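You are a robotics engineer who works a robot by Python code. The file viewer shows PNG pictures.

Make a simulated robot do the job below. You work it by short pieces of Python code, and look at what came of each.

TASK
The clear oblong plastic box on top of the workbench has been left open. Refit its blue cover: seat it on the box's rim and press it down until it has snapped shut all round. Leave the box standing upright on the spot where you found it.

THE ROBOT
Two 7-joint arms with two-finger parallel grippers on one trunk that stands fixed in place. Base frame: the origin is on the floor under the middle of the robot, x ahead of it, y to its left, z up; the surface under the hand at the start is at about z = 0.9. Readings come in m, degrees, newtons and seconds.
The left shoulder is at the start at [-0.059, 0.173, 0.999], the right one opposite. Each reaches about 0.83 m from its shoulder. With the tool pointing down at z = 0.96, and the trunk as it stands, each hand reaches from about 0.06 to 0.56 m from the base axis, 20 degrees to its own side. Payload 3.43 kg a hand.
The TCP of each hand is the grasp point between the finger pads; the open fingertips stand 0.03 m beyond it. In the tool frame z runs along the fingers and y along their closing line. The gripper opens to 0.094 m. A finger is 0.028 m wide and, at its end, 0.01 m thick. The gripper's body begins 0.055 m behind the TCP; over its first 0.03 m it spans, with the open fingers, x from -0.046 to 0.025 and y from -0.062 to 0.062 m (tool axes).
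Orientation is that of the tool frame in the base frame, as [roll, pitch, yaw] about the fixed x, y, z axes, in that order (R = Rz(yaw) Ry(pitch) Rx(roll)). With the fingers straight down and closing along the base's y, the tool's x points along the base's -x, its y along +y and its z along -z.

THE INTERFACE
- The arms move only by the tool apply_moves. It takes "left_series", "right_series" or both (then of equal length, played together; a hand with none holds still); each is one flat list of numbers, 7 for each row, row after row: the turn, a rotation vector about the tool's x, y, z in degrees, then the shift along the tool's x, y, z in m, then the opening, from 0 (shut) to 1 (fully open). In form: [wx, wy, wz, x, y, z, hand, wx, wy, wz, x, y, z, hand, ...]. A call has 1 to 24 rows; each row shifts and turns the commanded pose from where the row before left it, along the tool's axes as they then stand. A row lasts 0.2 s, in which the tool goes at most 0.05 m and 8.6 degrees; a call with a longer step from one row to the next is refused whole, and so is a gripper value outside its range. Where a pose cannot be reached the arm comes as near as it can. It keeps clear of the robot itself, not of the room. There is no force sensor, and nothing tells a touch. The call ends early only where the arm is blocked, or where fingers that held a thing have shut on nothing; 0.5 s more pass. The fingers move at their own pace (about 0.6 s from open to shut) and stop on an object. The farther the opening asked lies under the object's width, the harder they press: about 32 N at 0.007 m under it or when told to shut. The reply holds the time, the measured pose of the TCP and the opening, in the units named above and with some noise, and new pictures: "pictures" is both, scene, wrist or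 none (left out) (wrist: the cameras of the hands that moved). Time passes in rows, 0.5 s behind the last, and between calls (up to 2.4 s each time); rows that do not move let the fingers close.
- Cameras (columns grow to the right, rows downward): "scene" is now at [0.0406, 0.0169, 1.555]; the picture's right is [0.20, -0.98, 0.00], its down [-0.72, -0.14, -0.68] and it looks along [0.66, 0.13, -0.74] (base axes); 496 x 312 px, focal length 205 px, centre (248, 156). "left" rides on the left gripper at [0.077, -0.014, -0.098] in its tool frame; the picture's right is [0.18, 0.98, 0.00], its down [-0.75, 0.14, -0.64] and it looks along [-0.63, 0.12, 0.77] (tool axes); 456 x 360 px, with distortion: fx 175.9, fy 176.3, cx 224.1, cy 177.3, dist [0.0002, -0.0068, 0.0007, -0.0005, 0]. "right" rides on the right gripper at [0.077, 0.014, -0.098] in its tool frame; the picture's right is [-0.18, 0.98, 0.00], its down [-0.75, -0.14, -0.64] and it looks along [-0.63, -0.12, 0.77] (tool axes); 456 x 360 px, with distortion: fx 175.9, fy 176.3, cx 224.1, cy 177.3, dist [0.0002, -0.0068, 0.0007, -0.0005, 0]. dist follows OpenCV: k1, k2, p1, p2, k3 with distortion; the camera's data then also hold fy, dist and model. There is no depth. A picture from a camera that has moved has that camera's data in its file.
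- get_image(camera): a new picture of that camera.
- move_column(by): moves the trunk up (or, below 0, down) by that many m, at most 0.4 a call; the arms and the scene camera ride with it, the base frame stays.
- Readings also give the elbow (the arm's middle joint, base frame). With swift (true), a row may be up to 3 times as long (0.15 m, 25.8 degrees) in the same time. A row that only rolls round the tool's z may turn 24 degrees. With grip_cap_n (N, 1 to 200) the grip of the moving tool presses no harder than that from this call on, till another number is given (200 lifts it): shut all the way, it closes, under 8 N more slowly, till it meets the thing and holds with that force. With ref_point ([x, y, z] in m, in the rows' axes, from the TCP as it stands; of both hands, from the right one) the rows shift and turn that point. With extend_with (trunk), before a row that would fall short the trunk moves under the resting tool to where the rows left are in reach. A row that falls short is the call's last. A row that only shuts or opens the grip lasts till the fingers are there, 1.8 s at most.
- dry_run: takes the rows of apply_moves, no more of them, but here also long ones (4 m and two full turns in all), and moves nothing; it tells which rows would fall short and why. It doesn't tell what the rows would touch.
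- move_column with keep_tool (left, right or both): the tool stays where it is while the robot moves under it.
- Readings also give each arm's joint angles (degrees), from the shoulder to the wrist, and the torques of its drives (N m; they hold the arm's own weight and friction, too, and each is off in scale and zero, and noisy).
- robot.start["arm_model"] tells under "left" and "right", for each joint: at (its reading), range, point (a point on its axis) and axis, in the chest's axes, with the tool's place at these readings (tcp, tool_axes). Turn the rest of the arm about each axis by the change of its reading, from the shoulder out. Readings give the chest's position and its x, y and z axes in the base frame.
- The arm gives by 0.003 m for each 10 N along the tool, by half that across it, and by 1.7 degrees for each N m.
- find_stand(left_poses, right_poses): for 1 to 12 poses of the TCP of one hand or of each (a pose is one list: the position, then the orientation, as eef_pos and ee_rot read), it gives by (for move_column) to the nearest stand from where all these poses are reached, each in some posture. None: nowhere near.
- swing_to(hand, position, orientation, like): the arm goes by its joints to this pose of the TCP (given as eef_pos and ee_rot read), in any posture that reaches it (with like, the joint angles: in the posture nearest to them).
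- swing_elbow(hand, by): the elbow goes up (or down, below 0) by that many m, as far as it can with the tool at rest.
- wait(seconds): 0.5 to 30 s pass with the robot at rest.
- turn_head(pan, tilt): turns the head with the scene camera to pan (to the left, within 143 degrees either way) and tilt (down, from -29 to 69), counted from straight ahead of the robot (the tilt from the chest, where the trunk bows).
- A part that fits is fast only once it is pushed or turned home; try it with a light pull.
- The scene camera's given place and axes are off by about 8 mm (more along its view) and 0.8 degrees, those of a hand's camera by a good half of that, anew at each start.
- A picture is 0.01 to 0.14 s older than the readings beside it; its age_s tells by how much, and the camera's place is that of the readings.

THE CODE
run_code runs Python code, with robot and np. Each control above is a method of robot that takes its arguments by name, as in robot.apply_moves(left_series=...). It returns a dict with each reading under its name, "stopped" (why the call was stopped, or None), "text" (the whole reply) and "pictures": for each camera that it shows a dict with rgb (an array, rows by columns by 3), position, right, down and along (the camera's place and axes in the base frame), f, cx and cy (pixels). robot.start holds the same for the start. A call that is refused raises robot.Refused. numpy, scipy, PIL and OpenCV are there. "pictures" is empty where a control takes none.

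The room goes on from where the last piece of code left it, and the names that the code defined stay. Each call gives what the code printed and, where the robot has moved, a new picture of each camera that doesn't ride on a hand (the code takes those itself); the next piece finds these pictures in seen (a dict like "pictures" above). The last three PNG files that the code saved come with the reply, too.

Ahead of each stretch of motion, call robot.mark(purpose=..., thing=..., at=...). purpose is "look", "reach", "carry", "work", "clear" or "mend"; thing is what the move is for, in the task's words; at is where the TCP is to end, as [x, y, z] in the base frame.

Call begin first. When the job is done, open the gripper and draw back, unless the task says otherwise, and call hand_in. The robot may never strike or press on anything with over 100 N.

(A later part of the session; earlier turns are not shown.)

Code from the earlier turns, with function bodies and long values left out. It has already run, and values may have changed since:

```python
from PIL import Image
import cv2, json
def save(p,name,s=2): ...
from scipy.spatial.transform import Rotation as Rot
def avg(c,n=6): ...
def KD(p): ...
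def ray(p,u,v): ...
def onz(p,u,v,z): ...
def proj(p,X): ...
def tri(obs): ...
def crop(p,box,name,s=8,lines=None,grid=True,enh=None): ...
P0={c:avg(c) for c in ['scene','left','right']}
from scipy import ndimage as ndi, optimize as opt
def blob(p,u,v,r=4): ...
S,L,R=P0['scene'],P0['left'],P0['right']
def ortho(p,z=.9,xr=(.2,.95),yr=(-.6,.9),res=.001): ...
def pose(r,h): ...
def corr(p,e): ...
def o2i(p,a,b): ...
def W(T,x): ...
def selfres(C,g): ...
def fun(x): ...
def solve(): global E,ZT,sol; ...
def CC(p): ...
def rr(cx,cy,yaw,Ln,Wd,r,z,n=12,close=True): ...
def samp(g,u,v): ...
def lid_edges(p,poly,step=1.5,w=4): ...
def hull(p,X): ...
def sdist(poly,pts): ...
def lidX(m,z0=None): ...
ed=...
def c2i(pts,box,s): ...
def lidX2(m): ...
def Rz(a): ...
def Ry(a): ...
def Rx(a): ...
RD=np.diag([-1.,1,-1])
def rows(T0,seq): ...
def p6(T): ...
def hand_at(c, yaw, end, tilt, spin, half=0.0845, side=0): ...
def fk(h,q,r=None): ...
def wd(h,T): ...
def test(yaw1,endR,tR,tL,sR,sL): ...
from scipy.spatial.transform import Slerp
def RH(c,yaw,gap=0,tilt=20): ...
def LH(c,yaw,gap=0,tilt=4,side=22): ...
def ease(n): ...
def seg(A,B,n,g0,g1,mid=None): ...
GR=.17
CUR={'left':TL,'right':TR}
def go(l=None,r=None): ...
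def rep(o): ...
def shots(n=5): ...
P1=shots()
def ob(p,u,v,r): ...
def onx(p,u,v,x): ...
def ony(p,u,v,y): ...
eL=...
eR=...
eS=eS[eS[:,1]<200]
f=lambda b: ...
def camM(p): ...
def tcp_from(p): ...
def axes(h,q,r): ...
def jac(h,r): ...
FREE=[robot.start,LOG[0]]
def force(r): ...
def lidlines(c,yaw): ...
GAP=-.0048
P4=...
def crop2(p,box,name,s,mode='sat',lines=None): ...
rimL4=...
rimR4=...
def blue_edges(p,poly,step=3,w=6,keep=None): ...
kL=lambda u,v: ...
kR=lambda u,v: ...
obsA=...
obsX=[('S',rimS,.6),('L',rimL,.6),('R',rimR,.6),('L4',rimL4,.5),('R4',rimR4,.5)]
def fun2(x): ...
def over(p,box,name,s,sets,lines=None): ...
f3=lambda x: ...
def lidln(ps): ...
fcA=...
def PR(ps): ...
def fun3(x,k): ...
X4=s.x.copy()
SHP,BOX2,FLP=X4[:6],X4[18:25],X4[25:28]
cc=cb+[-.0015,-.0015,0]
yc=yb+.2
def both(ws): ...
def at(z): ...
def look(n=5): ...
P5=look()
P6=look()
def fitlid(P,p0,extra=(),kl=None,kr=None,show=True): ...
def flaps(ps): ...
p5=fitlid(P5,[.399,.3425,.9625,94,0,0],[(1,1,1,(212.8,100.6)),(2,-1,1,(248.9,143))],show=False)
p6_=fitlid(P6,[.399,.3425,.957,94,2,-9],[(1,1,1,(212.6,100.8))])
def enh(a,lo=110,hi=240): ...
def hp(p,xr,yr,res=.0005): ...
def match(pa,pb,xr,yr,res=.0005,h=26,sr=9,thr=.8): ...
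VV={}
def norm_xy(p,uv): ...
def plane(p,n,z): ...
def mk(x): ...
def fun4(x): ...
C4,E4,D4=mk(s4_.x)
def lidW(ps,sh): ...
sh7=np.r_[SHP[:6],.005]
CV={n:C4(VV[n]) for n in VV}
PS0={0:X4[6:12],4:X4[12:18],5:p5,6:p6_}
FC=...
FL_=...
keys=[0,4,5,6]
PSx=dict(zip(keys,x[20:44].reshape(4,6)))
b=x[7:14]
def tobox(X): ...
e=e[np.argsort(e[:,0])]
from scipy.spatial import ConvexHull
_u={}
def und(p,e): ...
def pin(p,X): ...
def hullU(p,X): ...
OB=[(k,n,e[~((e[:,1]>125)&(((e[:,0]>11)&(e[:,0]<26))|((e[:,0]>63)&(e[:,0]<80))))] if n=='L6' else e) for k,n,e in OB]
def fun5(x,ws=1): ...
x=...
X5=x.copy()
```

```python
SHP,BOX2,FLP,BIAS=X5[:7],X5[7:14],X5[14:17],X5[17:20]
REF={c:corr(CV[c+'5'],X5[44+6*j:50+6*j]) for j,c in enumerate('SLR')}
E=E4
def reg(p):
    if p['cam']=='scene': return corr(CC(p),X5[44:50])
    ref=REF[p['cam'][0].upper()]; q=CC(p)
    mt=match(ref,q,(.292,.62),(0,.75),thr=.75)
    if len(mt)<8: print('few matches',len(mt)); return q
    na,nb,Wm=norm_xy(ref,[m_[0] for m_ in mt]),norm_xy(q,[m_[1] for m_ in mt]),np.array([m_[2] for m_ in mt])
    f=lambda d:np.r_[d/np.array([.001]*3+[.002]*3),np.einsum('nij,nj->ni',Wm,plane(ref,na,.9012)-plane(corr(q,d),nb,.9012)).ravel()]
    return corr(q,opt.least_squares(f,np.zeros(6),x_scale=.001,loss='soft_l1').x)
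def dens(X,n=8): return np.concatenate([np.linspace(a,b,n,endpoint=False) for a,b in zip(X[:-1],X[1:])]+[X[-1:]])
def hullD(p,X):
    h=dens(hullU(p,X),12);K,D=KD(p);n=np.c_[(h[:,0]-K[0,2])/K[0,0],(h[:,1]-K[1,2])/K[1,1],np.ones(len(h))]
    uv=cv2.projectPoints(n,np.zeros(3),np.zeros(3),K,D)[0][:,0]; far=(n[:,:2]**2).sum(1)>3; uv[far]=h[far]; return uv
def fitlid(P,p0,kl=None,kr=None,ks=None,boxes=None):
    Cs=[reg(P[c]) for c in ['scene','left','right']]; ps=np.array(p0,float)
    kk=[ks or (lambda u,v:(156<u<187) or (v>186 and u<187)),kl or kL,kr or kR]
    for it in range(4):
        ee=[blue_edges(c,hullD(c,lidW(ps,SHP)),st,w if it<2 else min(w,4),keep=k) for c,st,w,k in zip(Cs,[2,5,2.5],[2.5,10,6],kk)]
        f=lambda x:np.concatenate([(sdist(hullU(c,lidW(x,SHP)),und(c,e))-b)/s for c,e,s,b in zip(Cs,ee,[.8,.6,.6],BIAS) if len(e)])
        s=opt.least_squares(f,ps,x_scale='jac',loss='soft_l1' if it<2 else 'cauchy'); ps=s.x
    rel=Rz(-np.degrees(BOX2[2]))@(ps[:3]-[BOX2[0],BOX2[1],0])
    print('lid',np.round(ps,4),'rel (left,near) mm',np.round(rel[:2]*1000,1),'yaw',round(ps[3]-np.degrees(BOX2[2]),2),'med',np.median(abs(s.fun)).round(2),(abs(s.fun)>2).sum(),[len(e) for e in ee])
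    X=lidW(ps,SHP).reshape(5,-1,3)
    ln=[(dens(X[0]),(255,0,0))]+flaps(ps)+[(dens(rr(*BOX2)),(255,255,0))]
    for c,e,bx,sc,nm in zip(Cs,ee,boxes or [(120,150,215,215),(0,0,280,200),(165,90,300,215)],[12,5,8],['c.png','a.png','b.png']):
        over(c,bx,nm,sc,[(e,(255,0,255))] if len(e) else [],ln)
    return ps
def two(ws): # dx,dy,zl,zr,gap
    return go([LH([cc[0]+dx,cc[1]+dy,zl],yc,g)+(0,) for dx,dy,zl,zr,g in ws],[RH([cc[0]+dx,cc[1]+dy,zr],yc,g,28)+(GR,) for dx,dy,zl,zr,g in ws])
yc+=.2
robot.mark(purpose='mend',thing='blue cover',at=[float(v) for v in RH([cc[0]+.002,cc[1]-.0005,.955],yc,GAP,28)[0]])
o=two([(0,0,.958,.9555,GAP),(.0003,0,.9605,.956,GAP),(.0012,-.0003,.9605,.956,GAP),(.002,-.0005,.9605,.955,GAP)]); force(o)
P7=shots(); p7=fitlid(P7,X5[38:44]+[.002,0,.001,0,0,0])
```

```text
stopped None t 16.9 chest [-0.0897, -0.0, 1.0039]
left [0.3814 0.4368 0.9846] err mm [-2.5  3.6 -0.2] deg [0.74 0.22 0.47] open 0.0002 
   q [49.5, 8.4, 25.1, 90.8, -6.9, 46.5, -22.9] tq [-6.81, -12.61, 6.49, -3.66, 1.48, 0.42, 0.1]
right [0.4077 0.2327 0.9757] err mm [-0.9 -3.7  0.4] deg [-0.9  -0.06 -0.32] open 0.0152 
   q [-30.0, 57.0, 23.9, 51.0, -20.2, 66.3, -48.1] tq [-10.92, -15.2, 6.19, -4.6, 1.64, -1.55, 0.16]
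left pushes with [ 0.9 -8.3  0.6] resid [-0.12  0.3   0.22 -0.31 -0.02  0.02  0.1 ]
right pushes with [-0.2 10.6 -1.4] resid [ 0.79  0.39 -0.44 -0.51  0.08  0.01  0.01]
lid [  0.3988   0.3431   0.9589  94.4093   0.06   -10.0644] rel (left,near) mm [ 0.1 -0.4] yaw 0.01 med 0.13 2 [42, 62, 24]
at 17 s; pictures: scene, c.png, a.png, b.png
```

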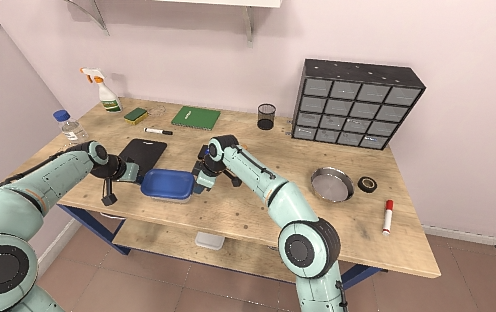

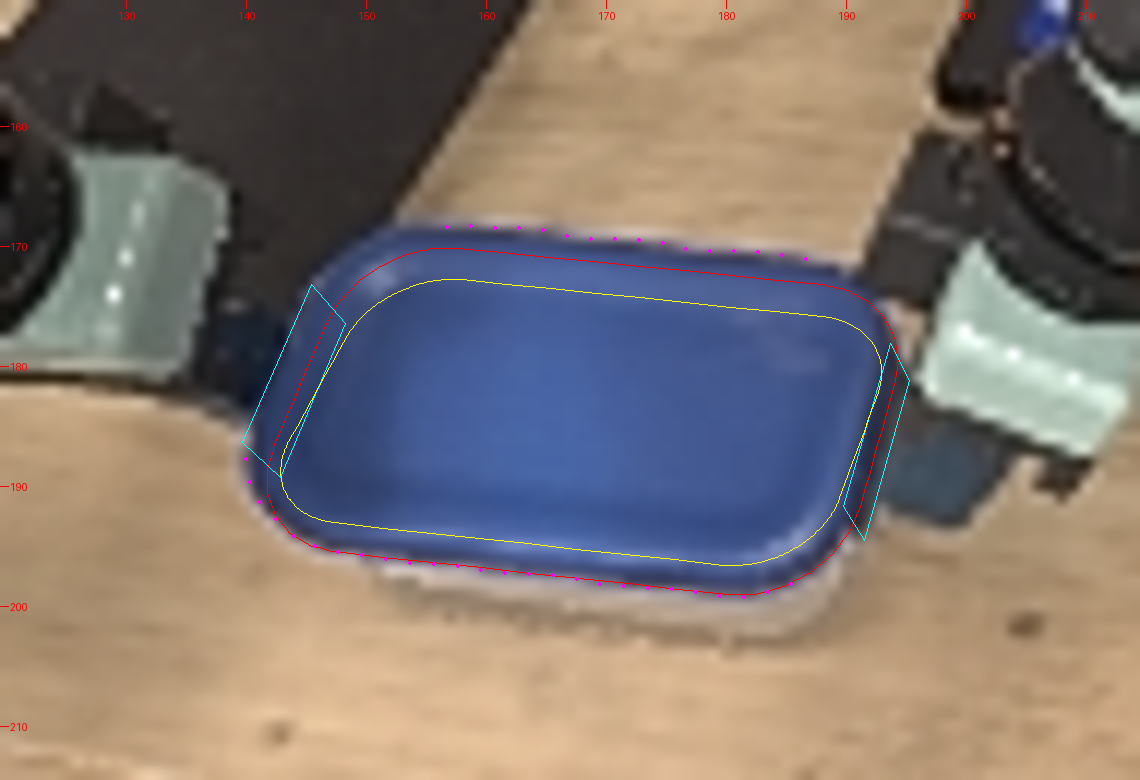

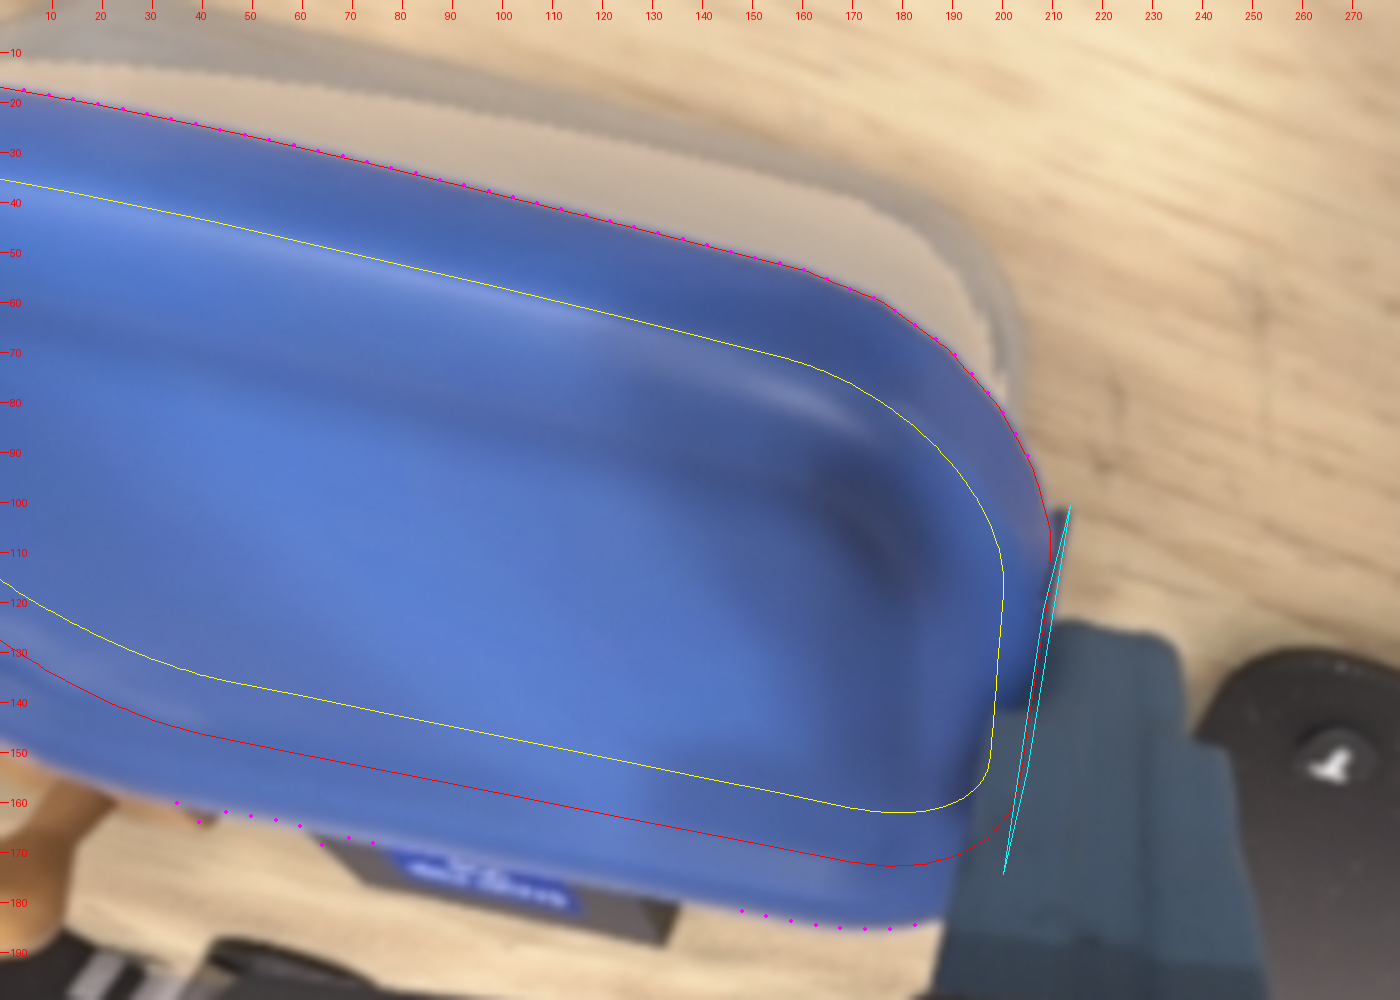

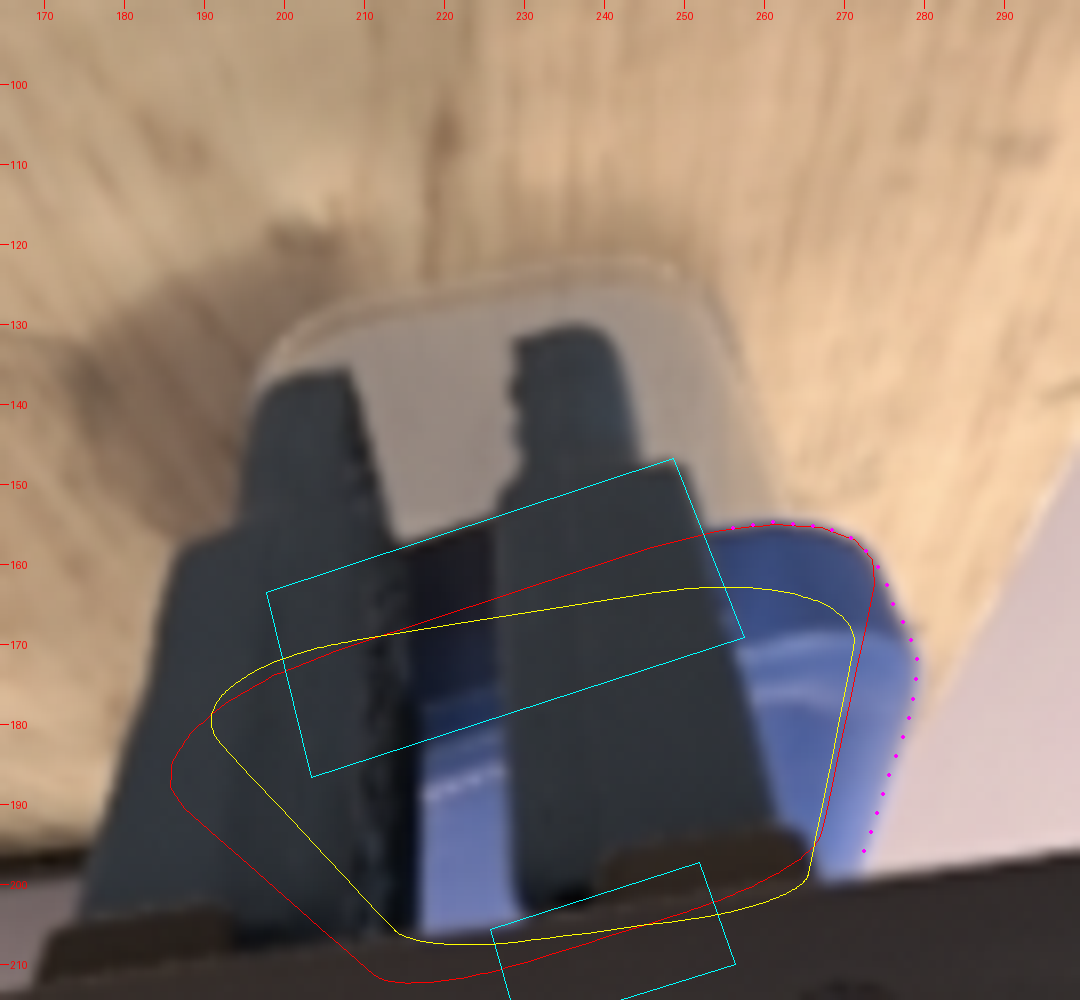

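```python
o=two([(.0026,-.0005,.9605,.955,g) for g in [-.004,-.0025,-.001,.0005,.002,.004]]); force(o)
P8=shots(); p8=fitlid(P8,np.r_[p7[:2],.954,p7[3],0,-3])
```

```text
stopped None t 18.5 chest [-0.0896, -0.0, 1.0039]
left [0.3832 0.4417 0.983 ] err mm [-0.7 -0.2 -1.8] deg [-0.1   0.13  0.13] open 0.0002 
   q [49.9, 9.3, 25.0, 89.5, -6.0, 47.4, -24.2] tq [-2.38, -13.54, 2.7, -5.3, 0.29, -0.49, -0.04]
right [0.4089 0.2275 0.9747] err mm [-0.9 -0.1 -0.6] deg [-0.31  0.07 -0.07] open 0.0152 
   q [-28.9, 56.0, 24.4, 52.7, -19.7, 65.4, -48.8] tq [-6.76, -17.68, 4.08, -4.55, 0.54, -0.37, 0.13]
left pushes with [0.9 0.2 0.1] resid [ 0.63  0.02 -0.11 -0.02  0.05 -0.   -0.04]
right pushes with [ 0.   1.6 -0.1] resid [ 1.18 -0.07 -0.31  0.1   0.09 -0.02 -0.02]
lid [ 0.4005  0.3418  0.9567 93.7815 -2.4877 -3.6446] rel (left,near) mm [-1.3 -2. ] yaw -0.62 med 0.14 1 [41, 60, 23]
at 18 s; pictures: scene, c.png, a.png, b.png
```

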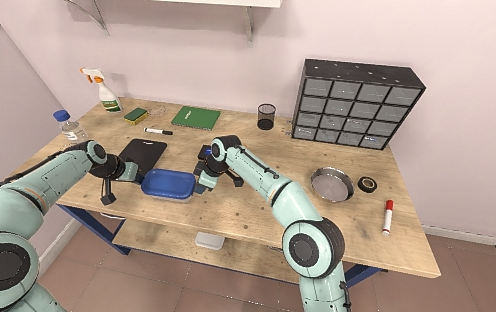

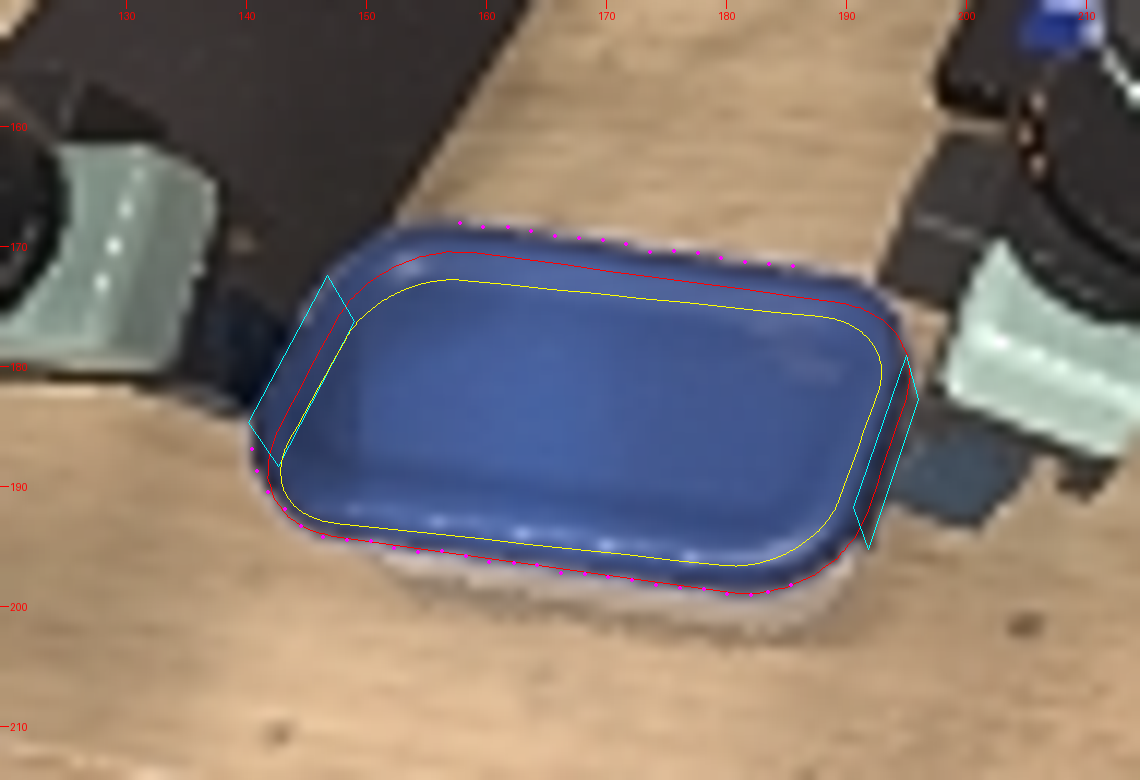

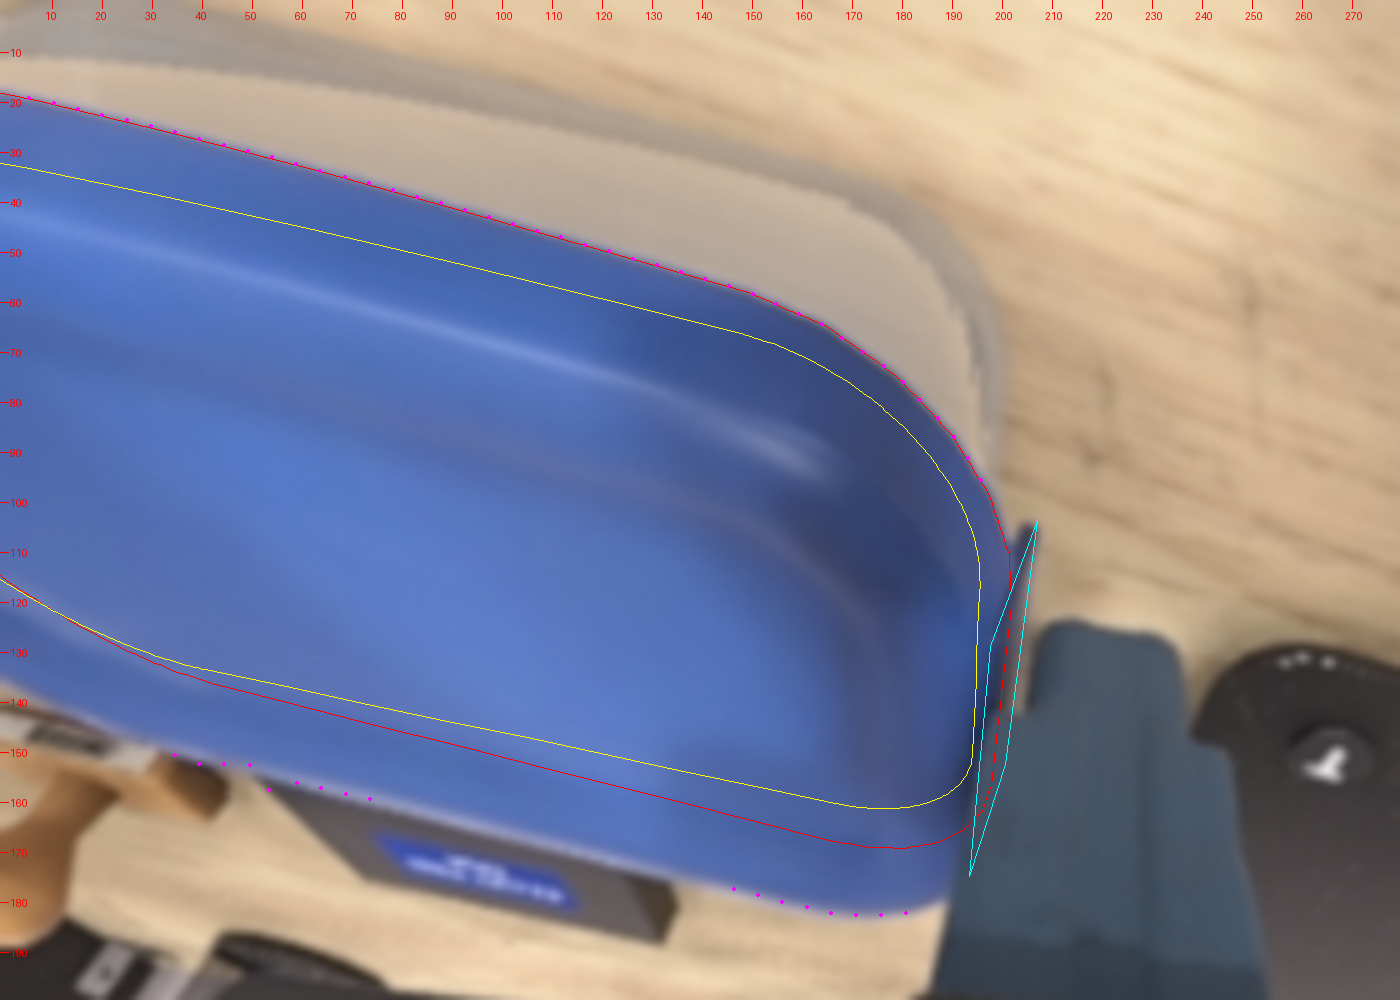

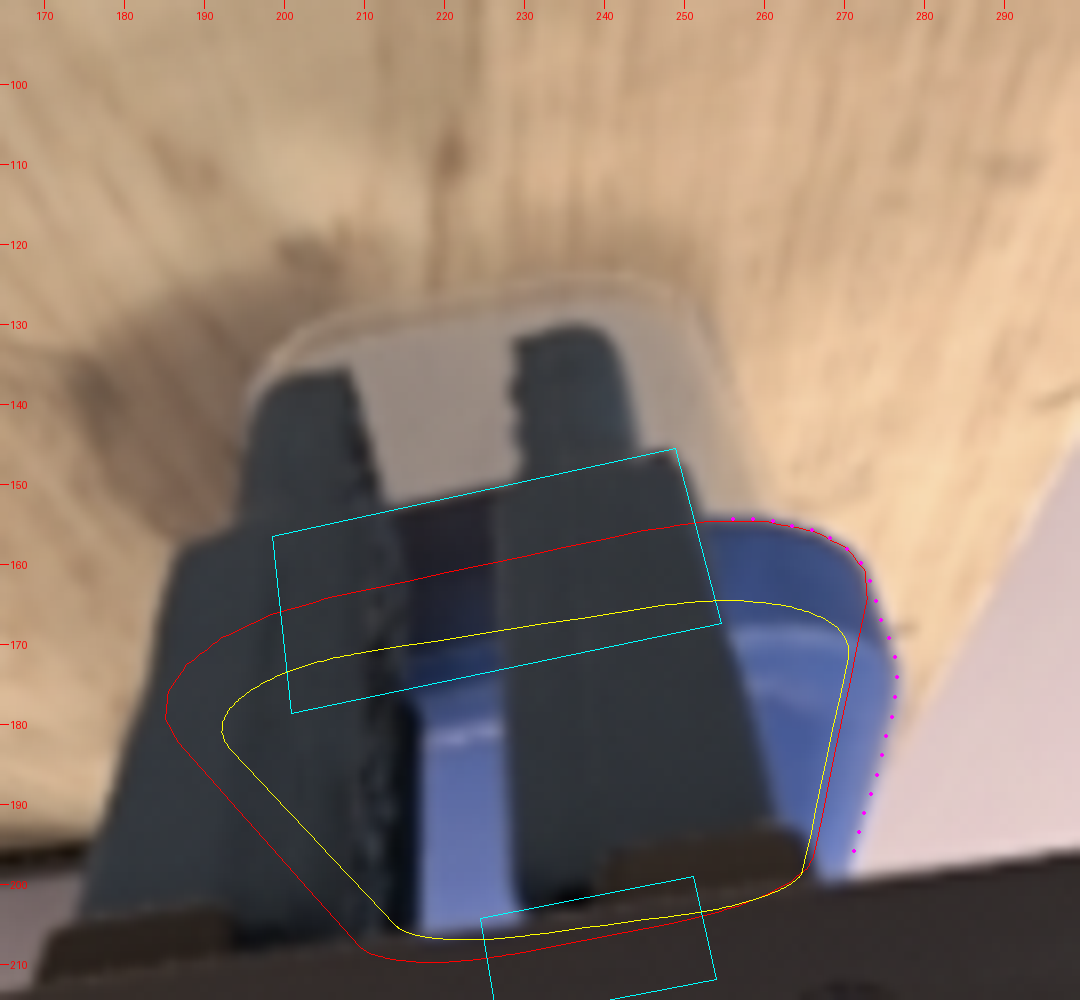

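```python
RG={i:{c:reg(P_[c]) for c in ['left','right']} for i,P_ in [(4,P4),(5,P5),(6,P6),(7,P7),(8,P8)]}
def boxframe_img(p,sr,dr,z=.903,res=.0002):
    ss=np.arange(sr[1],sr[0],-res);dd=np.arange(dr[0],dr[1],res);A,B=np.meshgrid(ss,dd)
    X=np.c_[A.ravel(),B.ravel(),np.full(A.size,z)]@Rz(np.degrees(BOX2[2])).T+[BOX2[0],BOX2[1],0]
    W_=X-p['position'];x=W_@p['right']/(W_@p['along']); y=W_@p['down']/(W_@p['along'])
    K,D=KD(p); r2=x*x+y*y; k=1+D[0]*r2+D[1]*r2*r2
    u=K[0,0]*(x*k+2*D[2]*x*y+D[3]*(r2+2*x*x))+K[0,2]; v=K[1,1]*(y*k+D[2]*(r2+2*y*y)+2*D[3]*x*y)+K[1,2]
    a=p['rgb'].astype(np.float32);g=a[...,2]/(a[...,0]+1)
    return cv2.remap(g,u.reshape(A.shape).astype(np.float32),v.reshape(A.shape).astype(np.float32),cv2.INTER_CUBIC),ss,dd
def edge(p,sr,dr,ax,sgn,z=.903):
    g,ss,dd=boxframe_img(p,sr,dr,z,res=.0001);pr=g.mean(ax);t=ss if ax==0 else dd
    gr=sgn*ndi.gaussian_filter1d(np.gradient(pr),5);return round(float(t[gr.argmax()])*1000,1)
def boxpos(c):
    return dict(left=edge(c['left'],(.066,.080),(.012,.018),0,1),nearL=edge(c['left'],(.03,.045),(.032,.042),1,-1),nearR=edge(c['left'],(-.04,-.025),(.032,.042),1,-1),right=edge(c['right'],(-.080,-.068),(-.008,.008),0,-1),rn=edge(c['right'],(-.058,-.056),(.027,.042),1,-1),rf=edge(c['right'],(-.062,-.060),(-.042,-.027),1,1))
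for i in RG: print(i,boxpos(RG[i]))
f=lambda g:np.clip((g-.6)/.35*255,0,255).astype(np.uint8)
Image.fromarray(np.concatenate([f(boxframe_img(RG[i]['left'],(-.08,.1),(0,.05))[0]) for i in (5,6,7,8)],0)).save('a.png')
Image.fromarray(np.concatenate([f(boxframe_img(RG[i]['right'],(-.09,-.03),(-.06,.06))[0]) for i in (4,5,6,7,8)],1)).save('b.png')
crop(R,(400,85,456,150),'c.png',16,lines=None)
```

```text
4 {'left': 72.0, 'nearL': 40.1, 'nearR': 32.0, 'right': -71.0, 'rn': 32.9, 'rf': -33.3}
5 {'left': 71.8, 'nearL': 34.7, 'nearR': 36.1, 'right': -71.1, 'rn': 33.3, 'rf': -32.7}
6 {'left': 71.7, 'nearL': 34.6, 'nearR': 37.6, 'right': -69.5, 'rn': 32.0, 'rf': -32.5}
7 {'left': 71.6, 'nearL': 34.2, 'nearR': 36.1, 'right': -71.3, 'rn': 27.0, 'rf': -33.0}
8 {'left': 70.2, 'nearL': 32.0, 'nearR': 34.3, 'right': -72.1, 'rn': 31.5, 'rf': -35.2}
at 18 s; pictures: a.png, b.png, c.png
```

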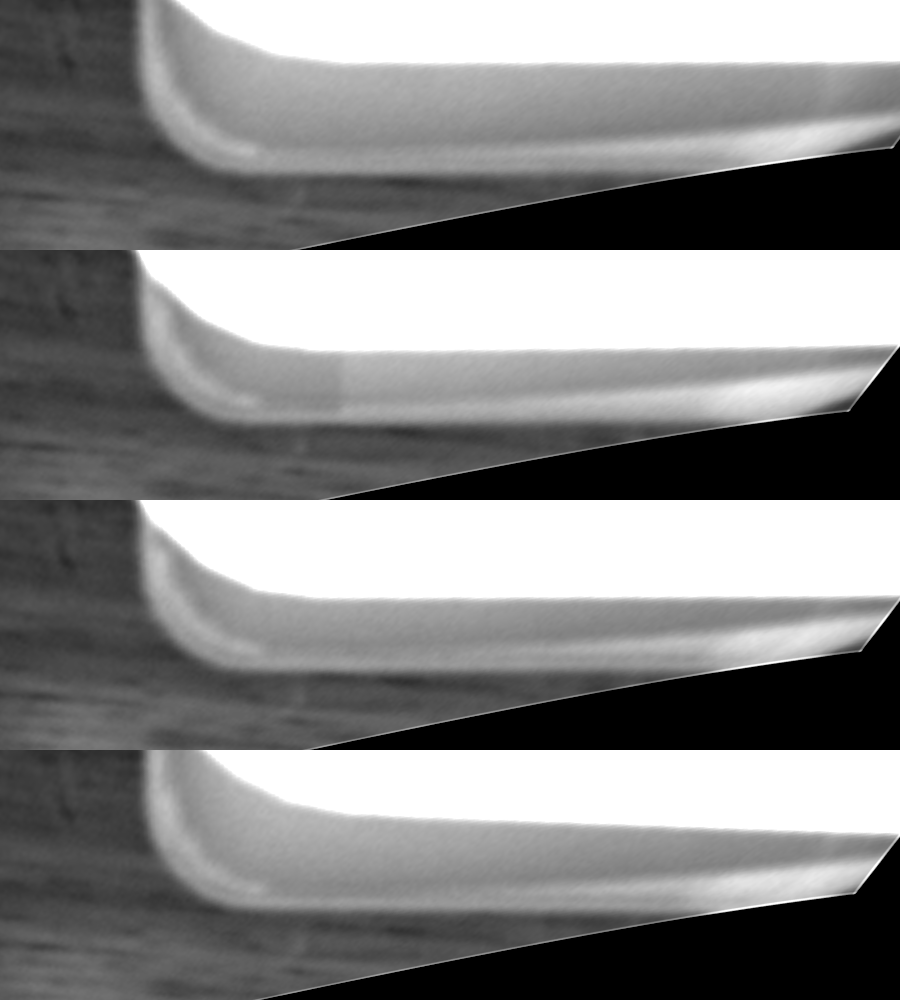

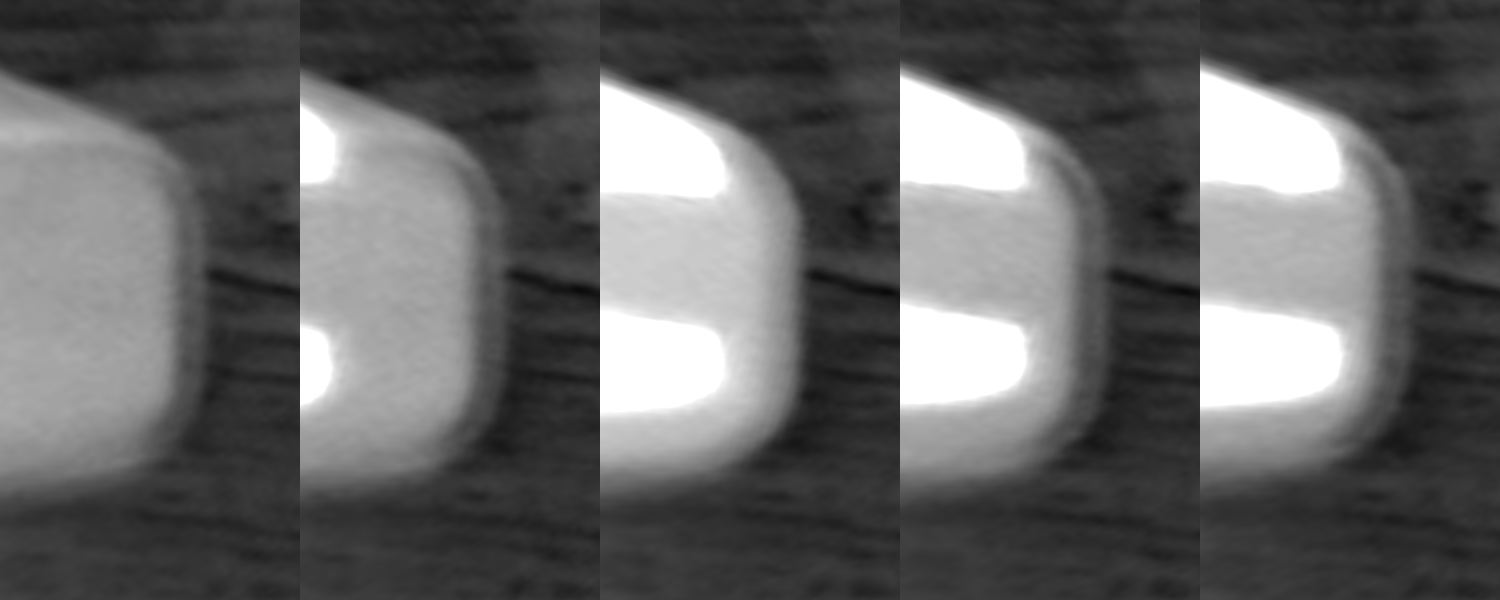

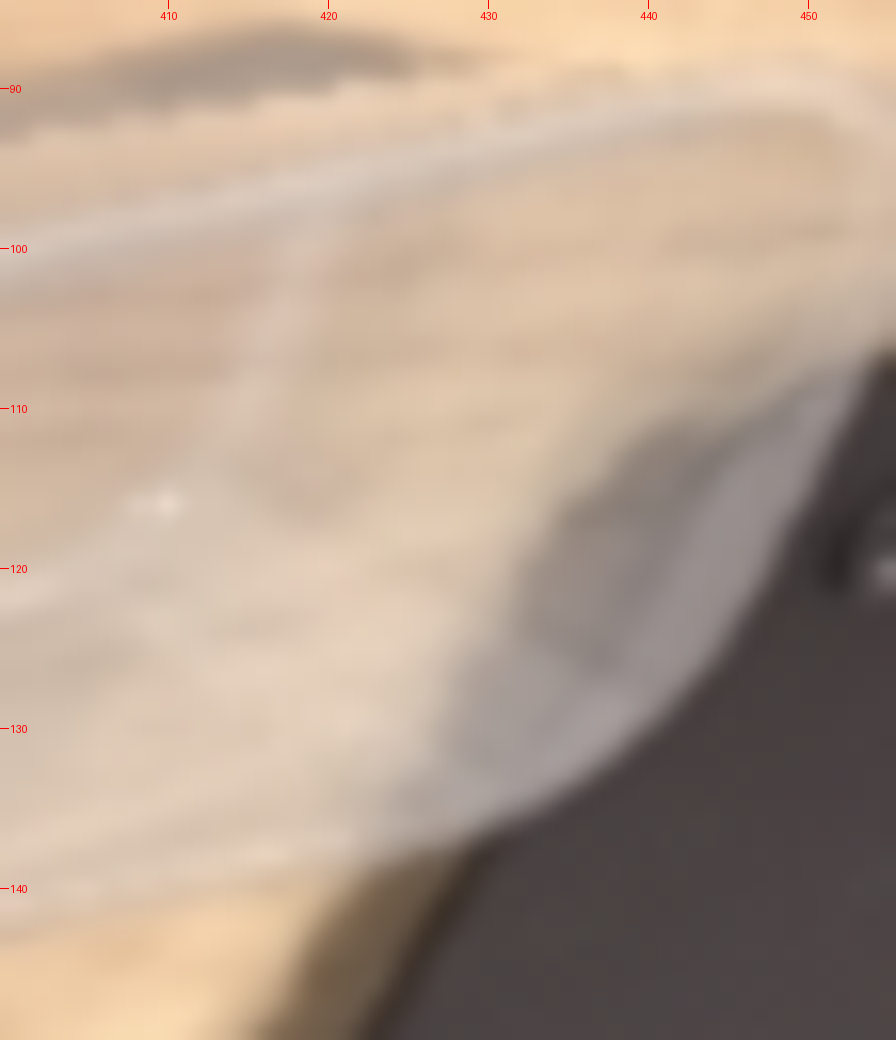

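```python
cr_=[cc[0]+.0026,cc[1]-.0005,.956]
robot.mark(purpose='mend',thing='blue cover',at=[float(v) for v in RH(cr_,yc,-.0018,28)[0]])
o=go(None,[RH(cr_,yc,g,28)+(GR,) for g in [.002,.0005,-.0007,-.0018]]); force(o)
P9=shots(); p9=fitlid(P9,np.r_[p8[:2],.954,p8[3],-1,-2])
print(boxpos({c:reg(P9[c]) for c in ['left','right']}))
```

```text
stopped None t 19.5 chest [-0.0897, -0.0, 1.0039]
left [0.3831 0.4419 0.983 ] err mm [-0.8 -0.  -1.8] deg [-0.1   0.13  0.13] open 0.0002 
   q [49.9, 9.3, 25.0, 89.5, -6.0, 47.3, -24.2] tq [-2.76, -14.11, 2.82, -5.1, 0.22, -0.38, -0.01]
right [0.4094 0.2337 0.9765] err mm [0.  0.3 0.2] deg [-0.31  0.07 -0.07] open 0.0152 
   q [-29.8, 57.0, 24.2, 50.8, -19.9, 66.2, -48.5] tq [-7.75, -16.85, 3.75, -5.05, 0.48, -0.26, 0.19]
left pushes with [0.1 0.1 0.8] resid [ 0.16 -0.2   0.08  0.22  0.   -0.01 -0.01]
right pushes with [-0.2  1.6 -0.7] resid [ 0.16  0.48 -0.43 -0.65  0.04  0.02  0.04]
lid [ 0.4005  0.3441  0.9533 94.0411  0.2735 -0.8453] rel (left,near) mm [ 0.9 -2.2] yaw -0.36 med 0.13 0 [42, 61, 23]
{'left': 71.5, 'nearL': 32.0, 'nearR': 34.4, 'right': -71.3, 'rn': 30.9, 'rf': -34.1}
at 19 s; pictures: scene, c.png, a.png, b.png
```

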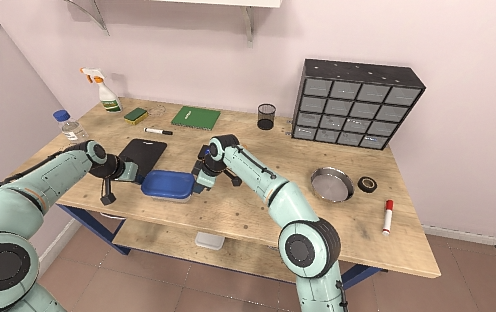

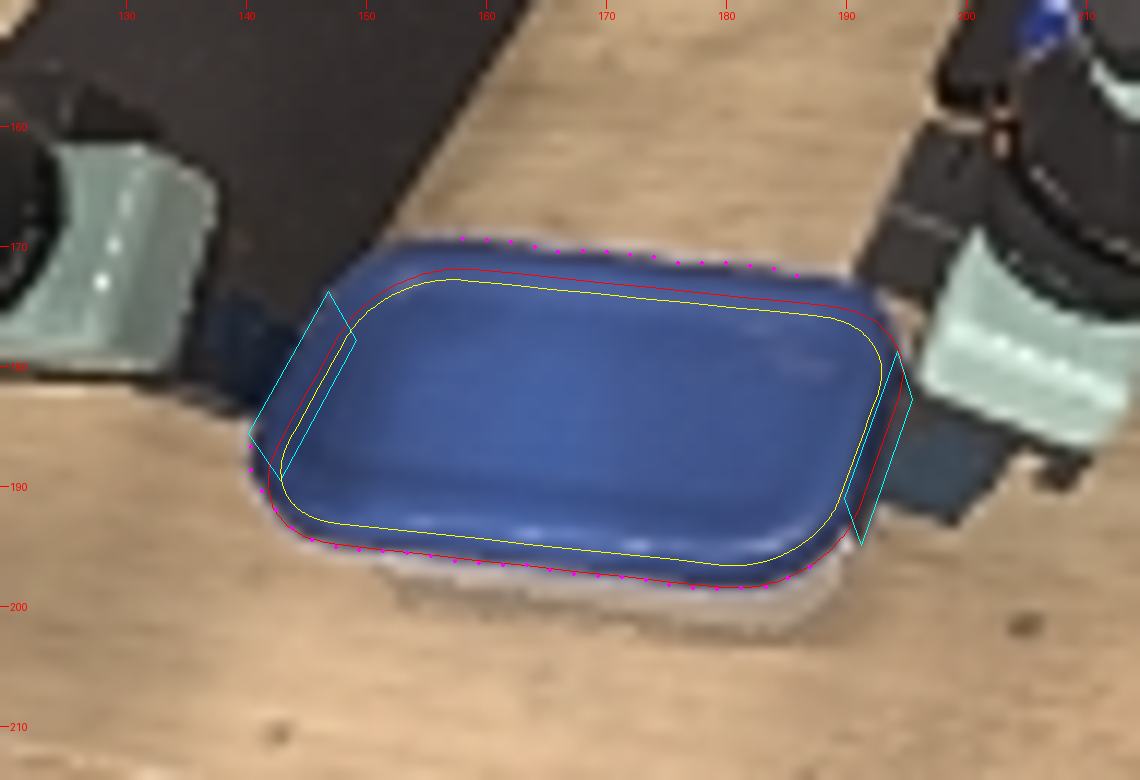

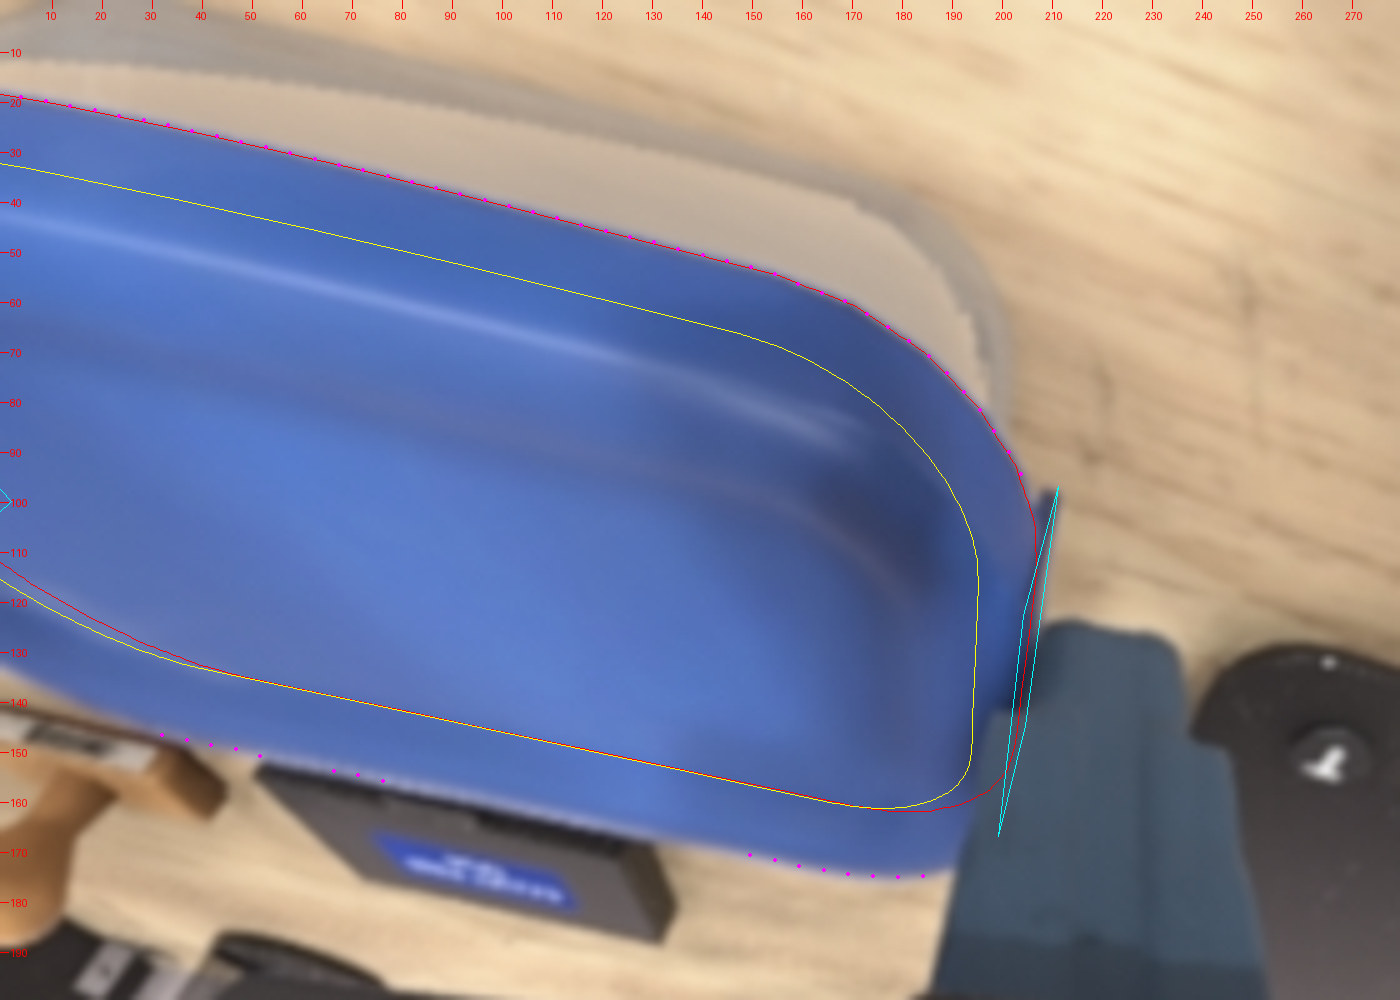

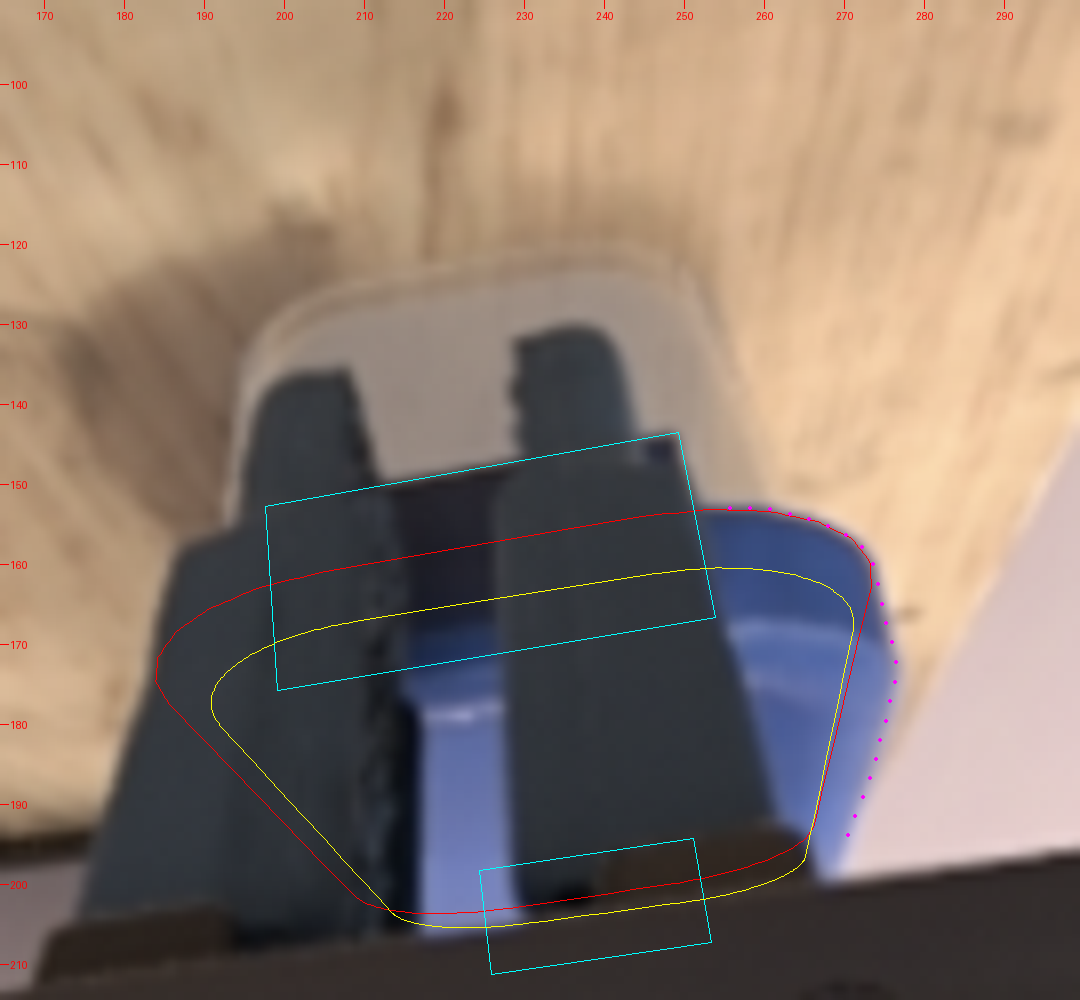

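```python
yl=94.1; cl=np.array([p9[0],p9[1]-.0007])
def LP(ztip): return np.array([cl[0],cl[1],ztip+.03]),Rz(yl-90)@RD
def spline(keysT,n,gs):
    from scipy.interpolate import PchipInterpolator
    t=np.array([k[0] for k in keysT]);Pp=PchipInterpolator(t,np.array([k[1][0] for k in keysT]));sl=Slerp(t,Rot.from_matrix([k[1][1] for k in keysT]))
    return [(Pp(s),sl(s).as_matrix(),float(np.interp(s,t,gs))) for s in np.arange(1,n+1)]
A=CUR['left'];B=LP(.978)
sl_=Slerp([0,1],Rot.from_matrix([A[1],B[1]]))
GP=.8
l=spline([(0,A),(3,(A[0]+[0,.001,.03],sl_(.15).as_matrix())),(6,((A[0]+B[0])/2*[1,1,0]+[0,0,1.023],sl_(.6).as_matrix())),(9,(B[0]+[0,.002,.008],B[1])),(10,B)],10,[0,0,.4,GP,GP])
l+=[LP(z)+(GP,) for z in [.972,.968,.964,.961,.959]]
r=[RH(cr_,yc,g,28)+(GR,) for g in [0,.002]+[.004]*13]
d=robot.dry_run(left_series=rows(CUR['left'],l+[LP(.945)+(GP,)]),right_series=rows(CUR['right'],r+r[-1:]))['text'];print(d)
if d.startswith('every row'):
    robot.mark(purpose='reach',thing='blue cover',at=[float(v) for v in B[0]])
    o=go(l[:10],r[:10]); FREE.append(o)
    robot.mark(purpose='work',thing='blue cover',at=[float(v) for v in LP(.965)[0]])
    if o['stopped'] is None: o=go(l[10:])
    force(o)
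    P10=shots(); p10=fitlid(P10,p9-[0,0,.002,0,0,0],kl=lambda u,v:v<112,ks=lambda u,v:v>190 and 160<u<190)
    save(P10['left'],'a.png',3)
```

```text
every row is in reach
stopped None t 22.0 chest [-0.0895, -0.0, 1.0042]
left [0.4008 0.3442 1.0075] err mm [ 0.3  0.8 -0.5] deg [ 0.11 -0.09  0.2 ] open 0.0749 
   q [30.6, 19.4, 30.7, 75.0, -29.9, 79.6, 4.0] tq [-3.69, -15.37, 3.82, -4.34, 0.12, -0.08, 0.04]
right [0.4086 0.2278 0.9756] err mm [-1.2  0.2 -0.7] deg [-0.31  0.07 -0.07] open 0.0152 
   q [-29.0, 56.1, 24.3, 52.5, -19.7, 65.4, -48.7] tq [-7.19, -17.17, 3.86, -4.79, 0.46, -0.3, 0.17]
stopped None t 23.3 chest [-0.09, -0.0003, 1.0042]
left [0.4009 0.3432 0.9946] err mm [ 0.4 -0.2  5.6] deg [ 0.11 -0.19  0.2 ] open 0.0749 
   q [31.1, 19.5, 30.3, 77.3, -29.9, 76.9, 4.3] tq [-2.59, -9.48, 2.09, -1.88, 0.1, -0.17, -0.01]
right [0.4081 0.2275 0.9756] err mm [-1.7 -0.1 -0.7] deg [-0.31  0.07 -0.07] open 0.0152 
   q [-29.0, 56.1, 24.3, 52.6, -19.7, 65.4, -48.7] tq [-7.18, -17.24, 3.92, -4.86, 0.47, -0.25, 0.16]
left pushes with [  0.8  -0.1 -11.1] resid [ 0.07  0.17 -0.   -0.19  0.01  0.01 -0.02]
right pushes with [-0.1  0.1 -0.1] resid [ 0.02  0.1  -0.1  -0.13  0.01  0.    0.  ]
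lid [ 0.4006  0.344   0.9521 94.2479 -0.3437  0.3436] rel (left,near) mm [ 0.8 -2.3] yaw -0.15 med 0.15 0 [16, 62, 21]
at 23 s; pictures: scene, c.png, b.png, a.png
```

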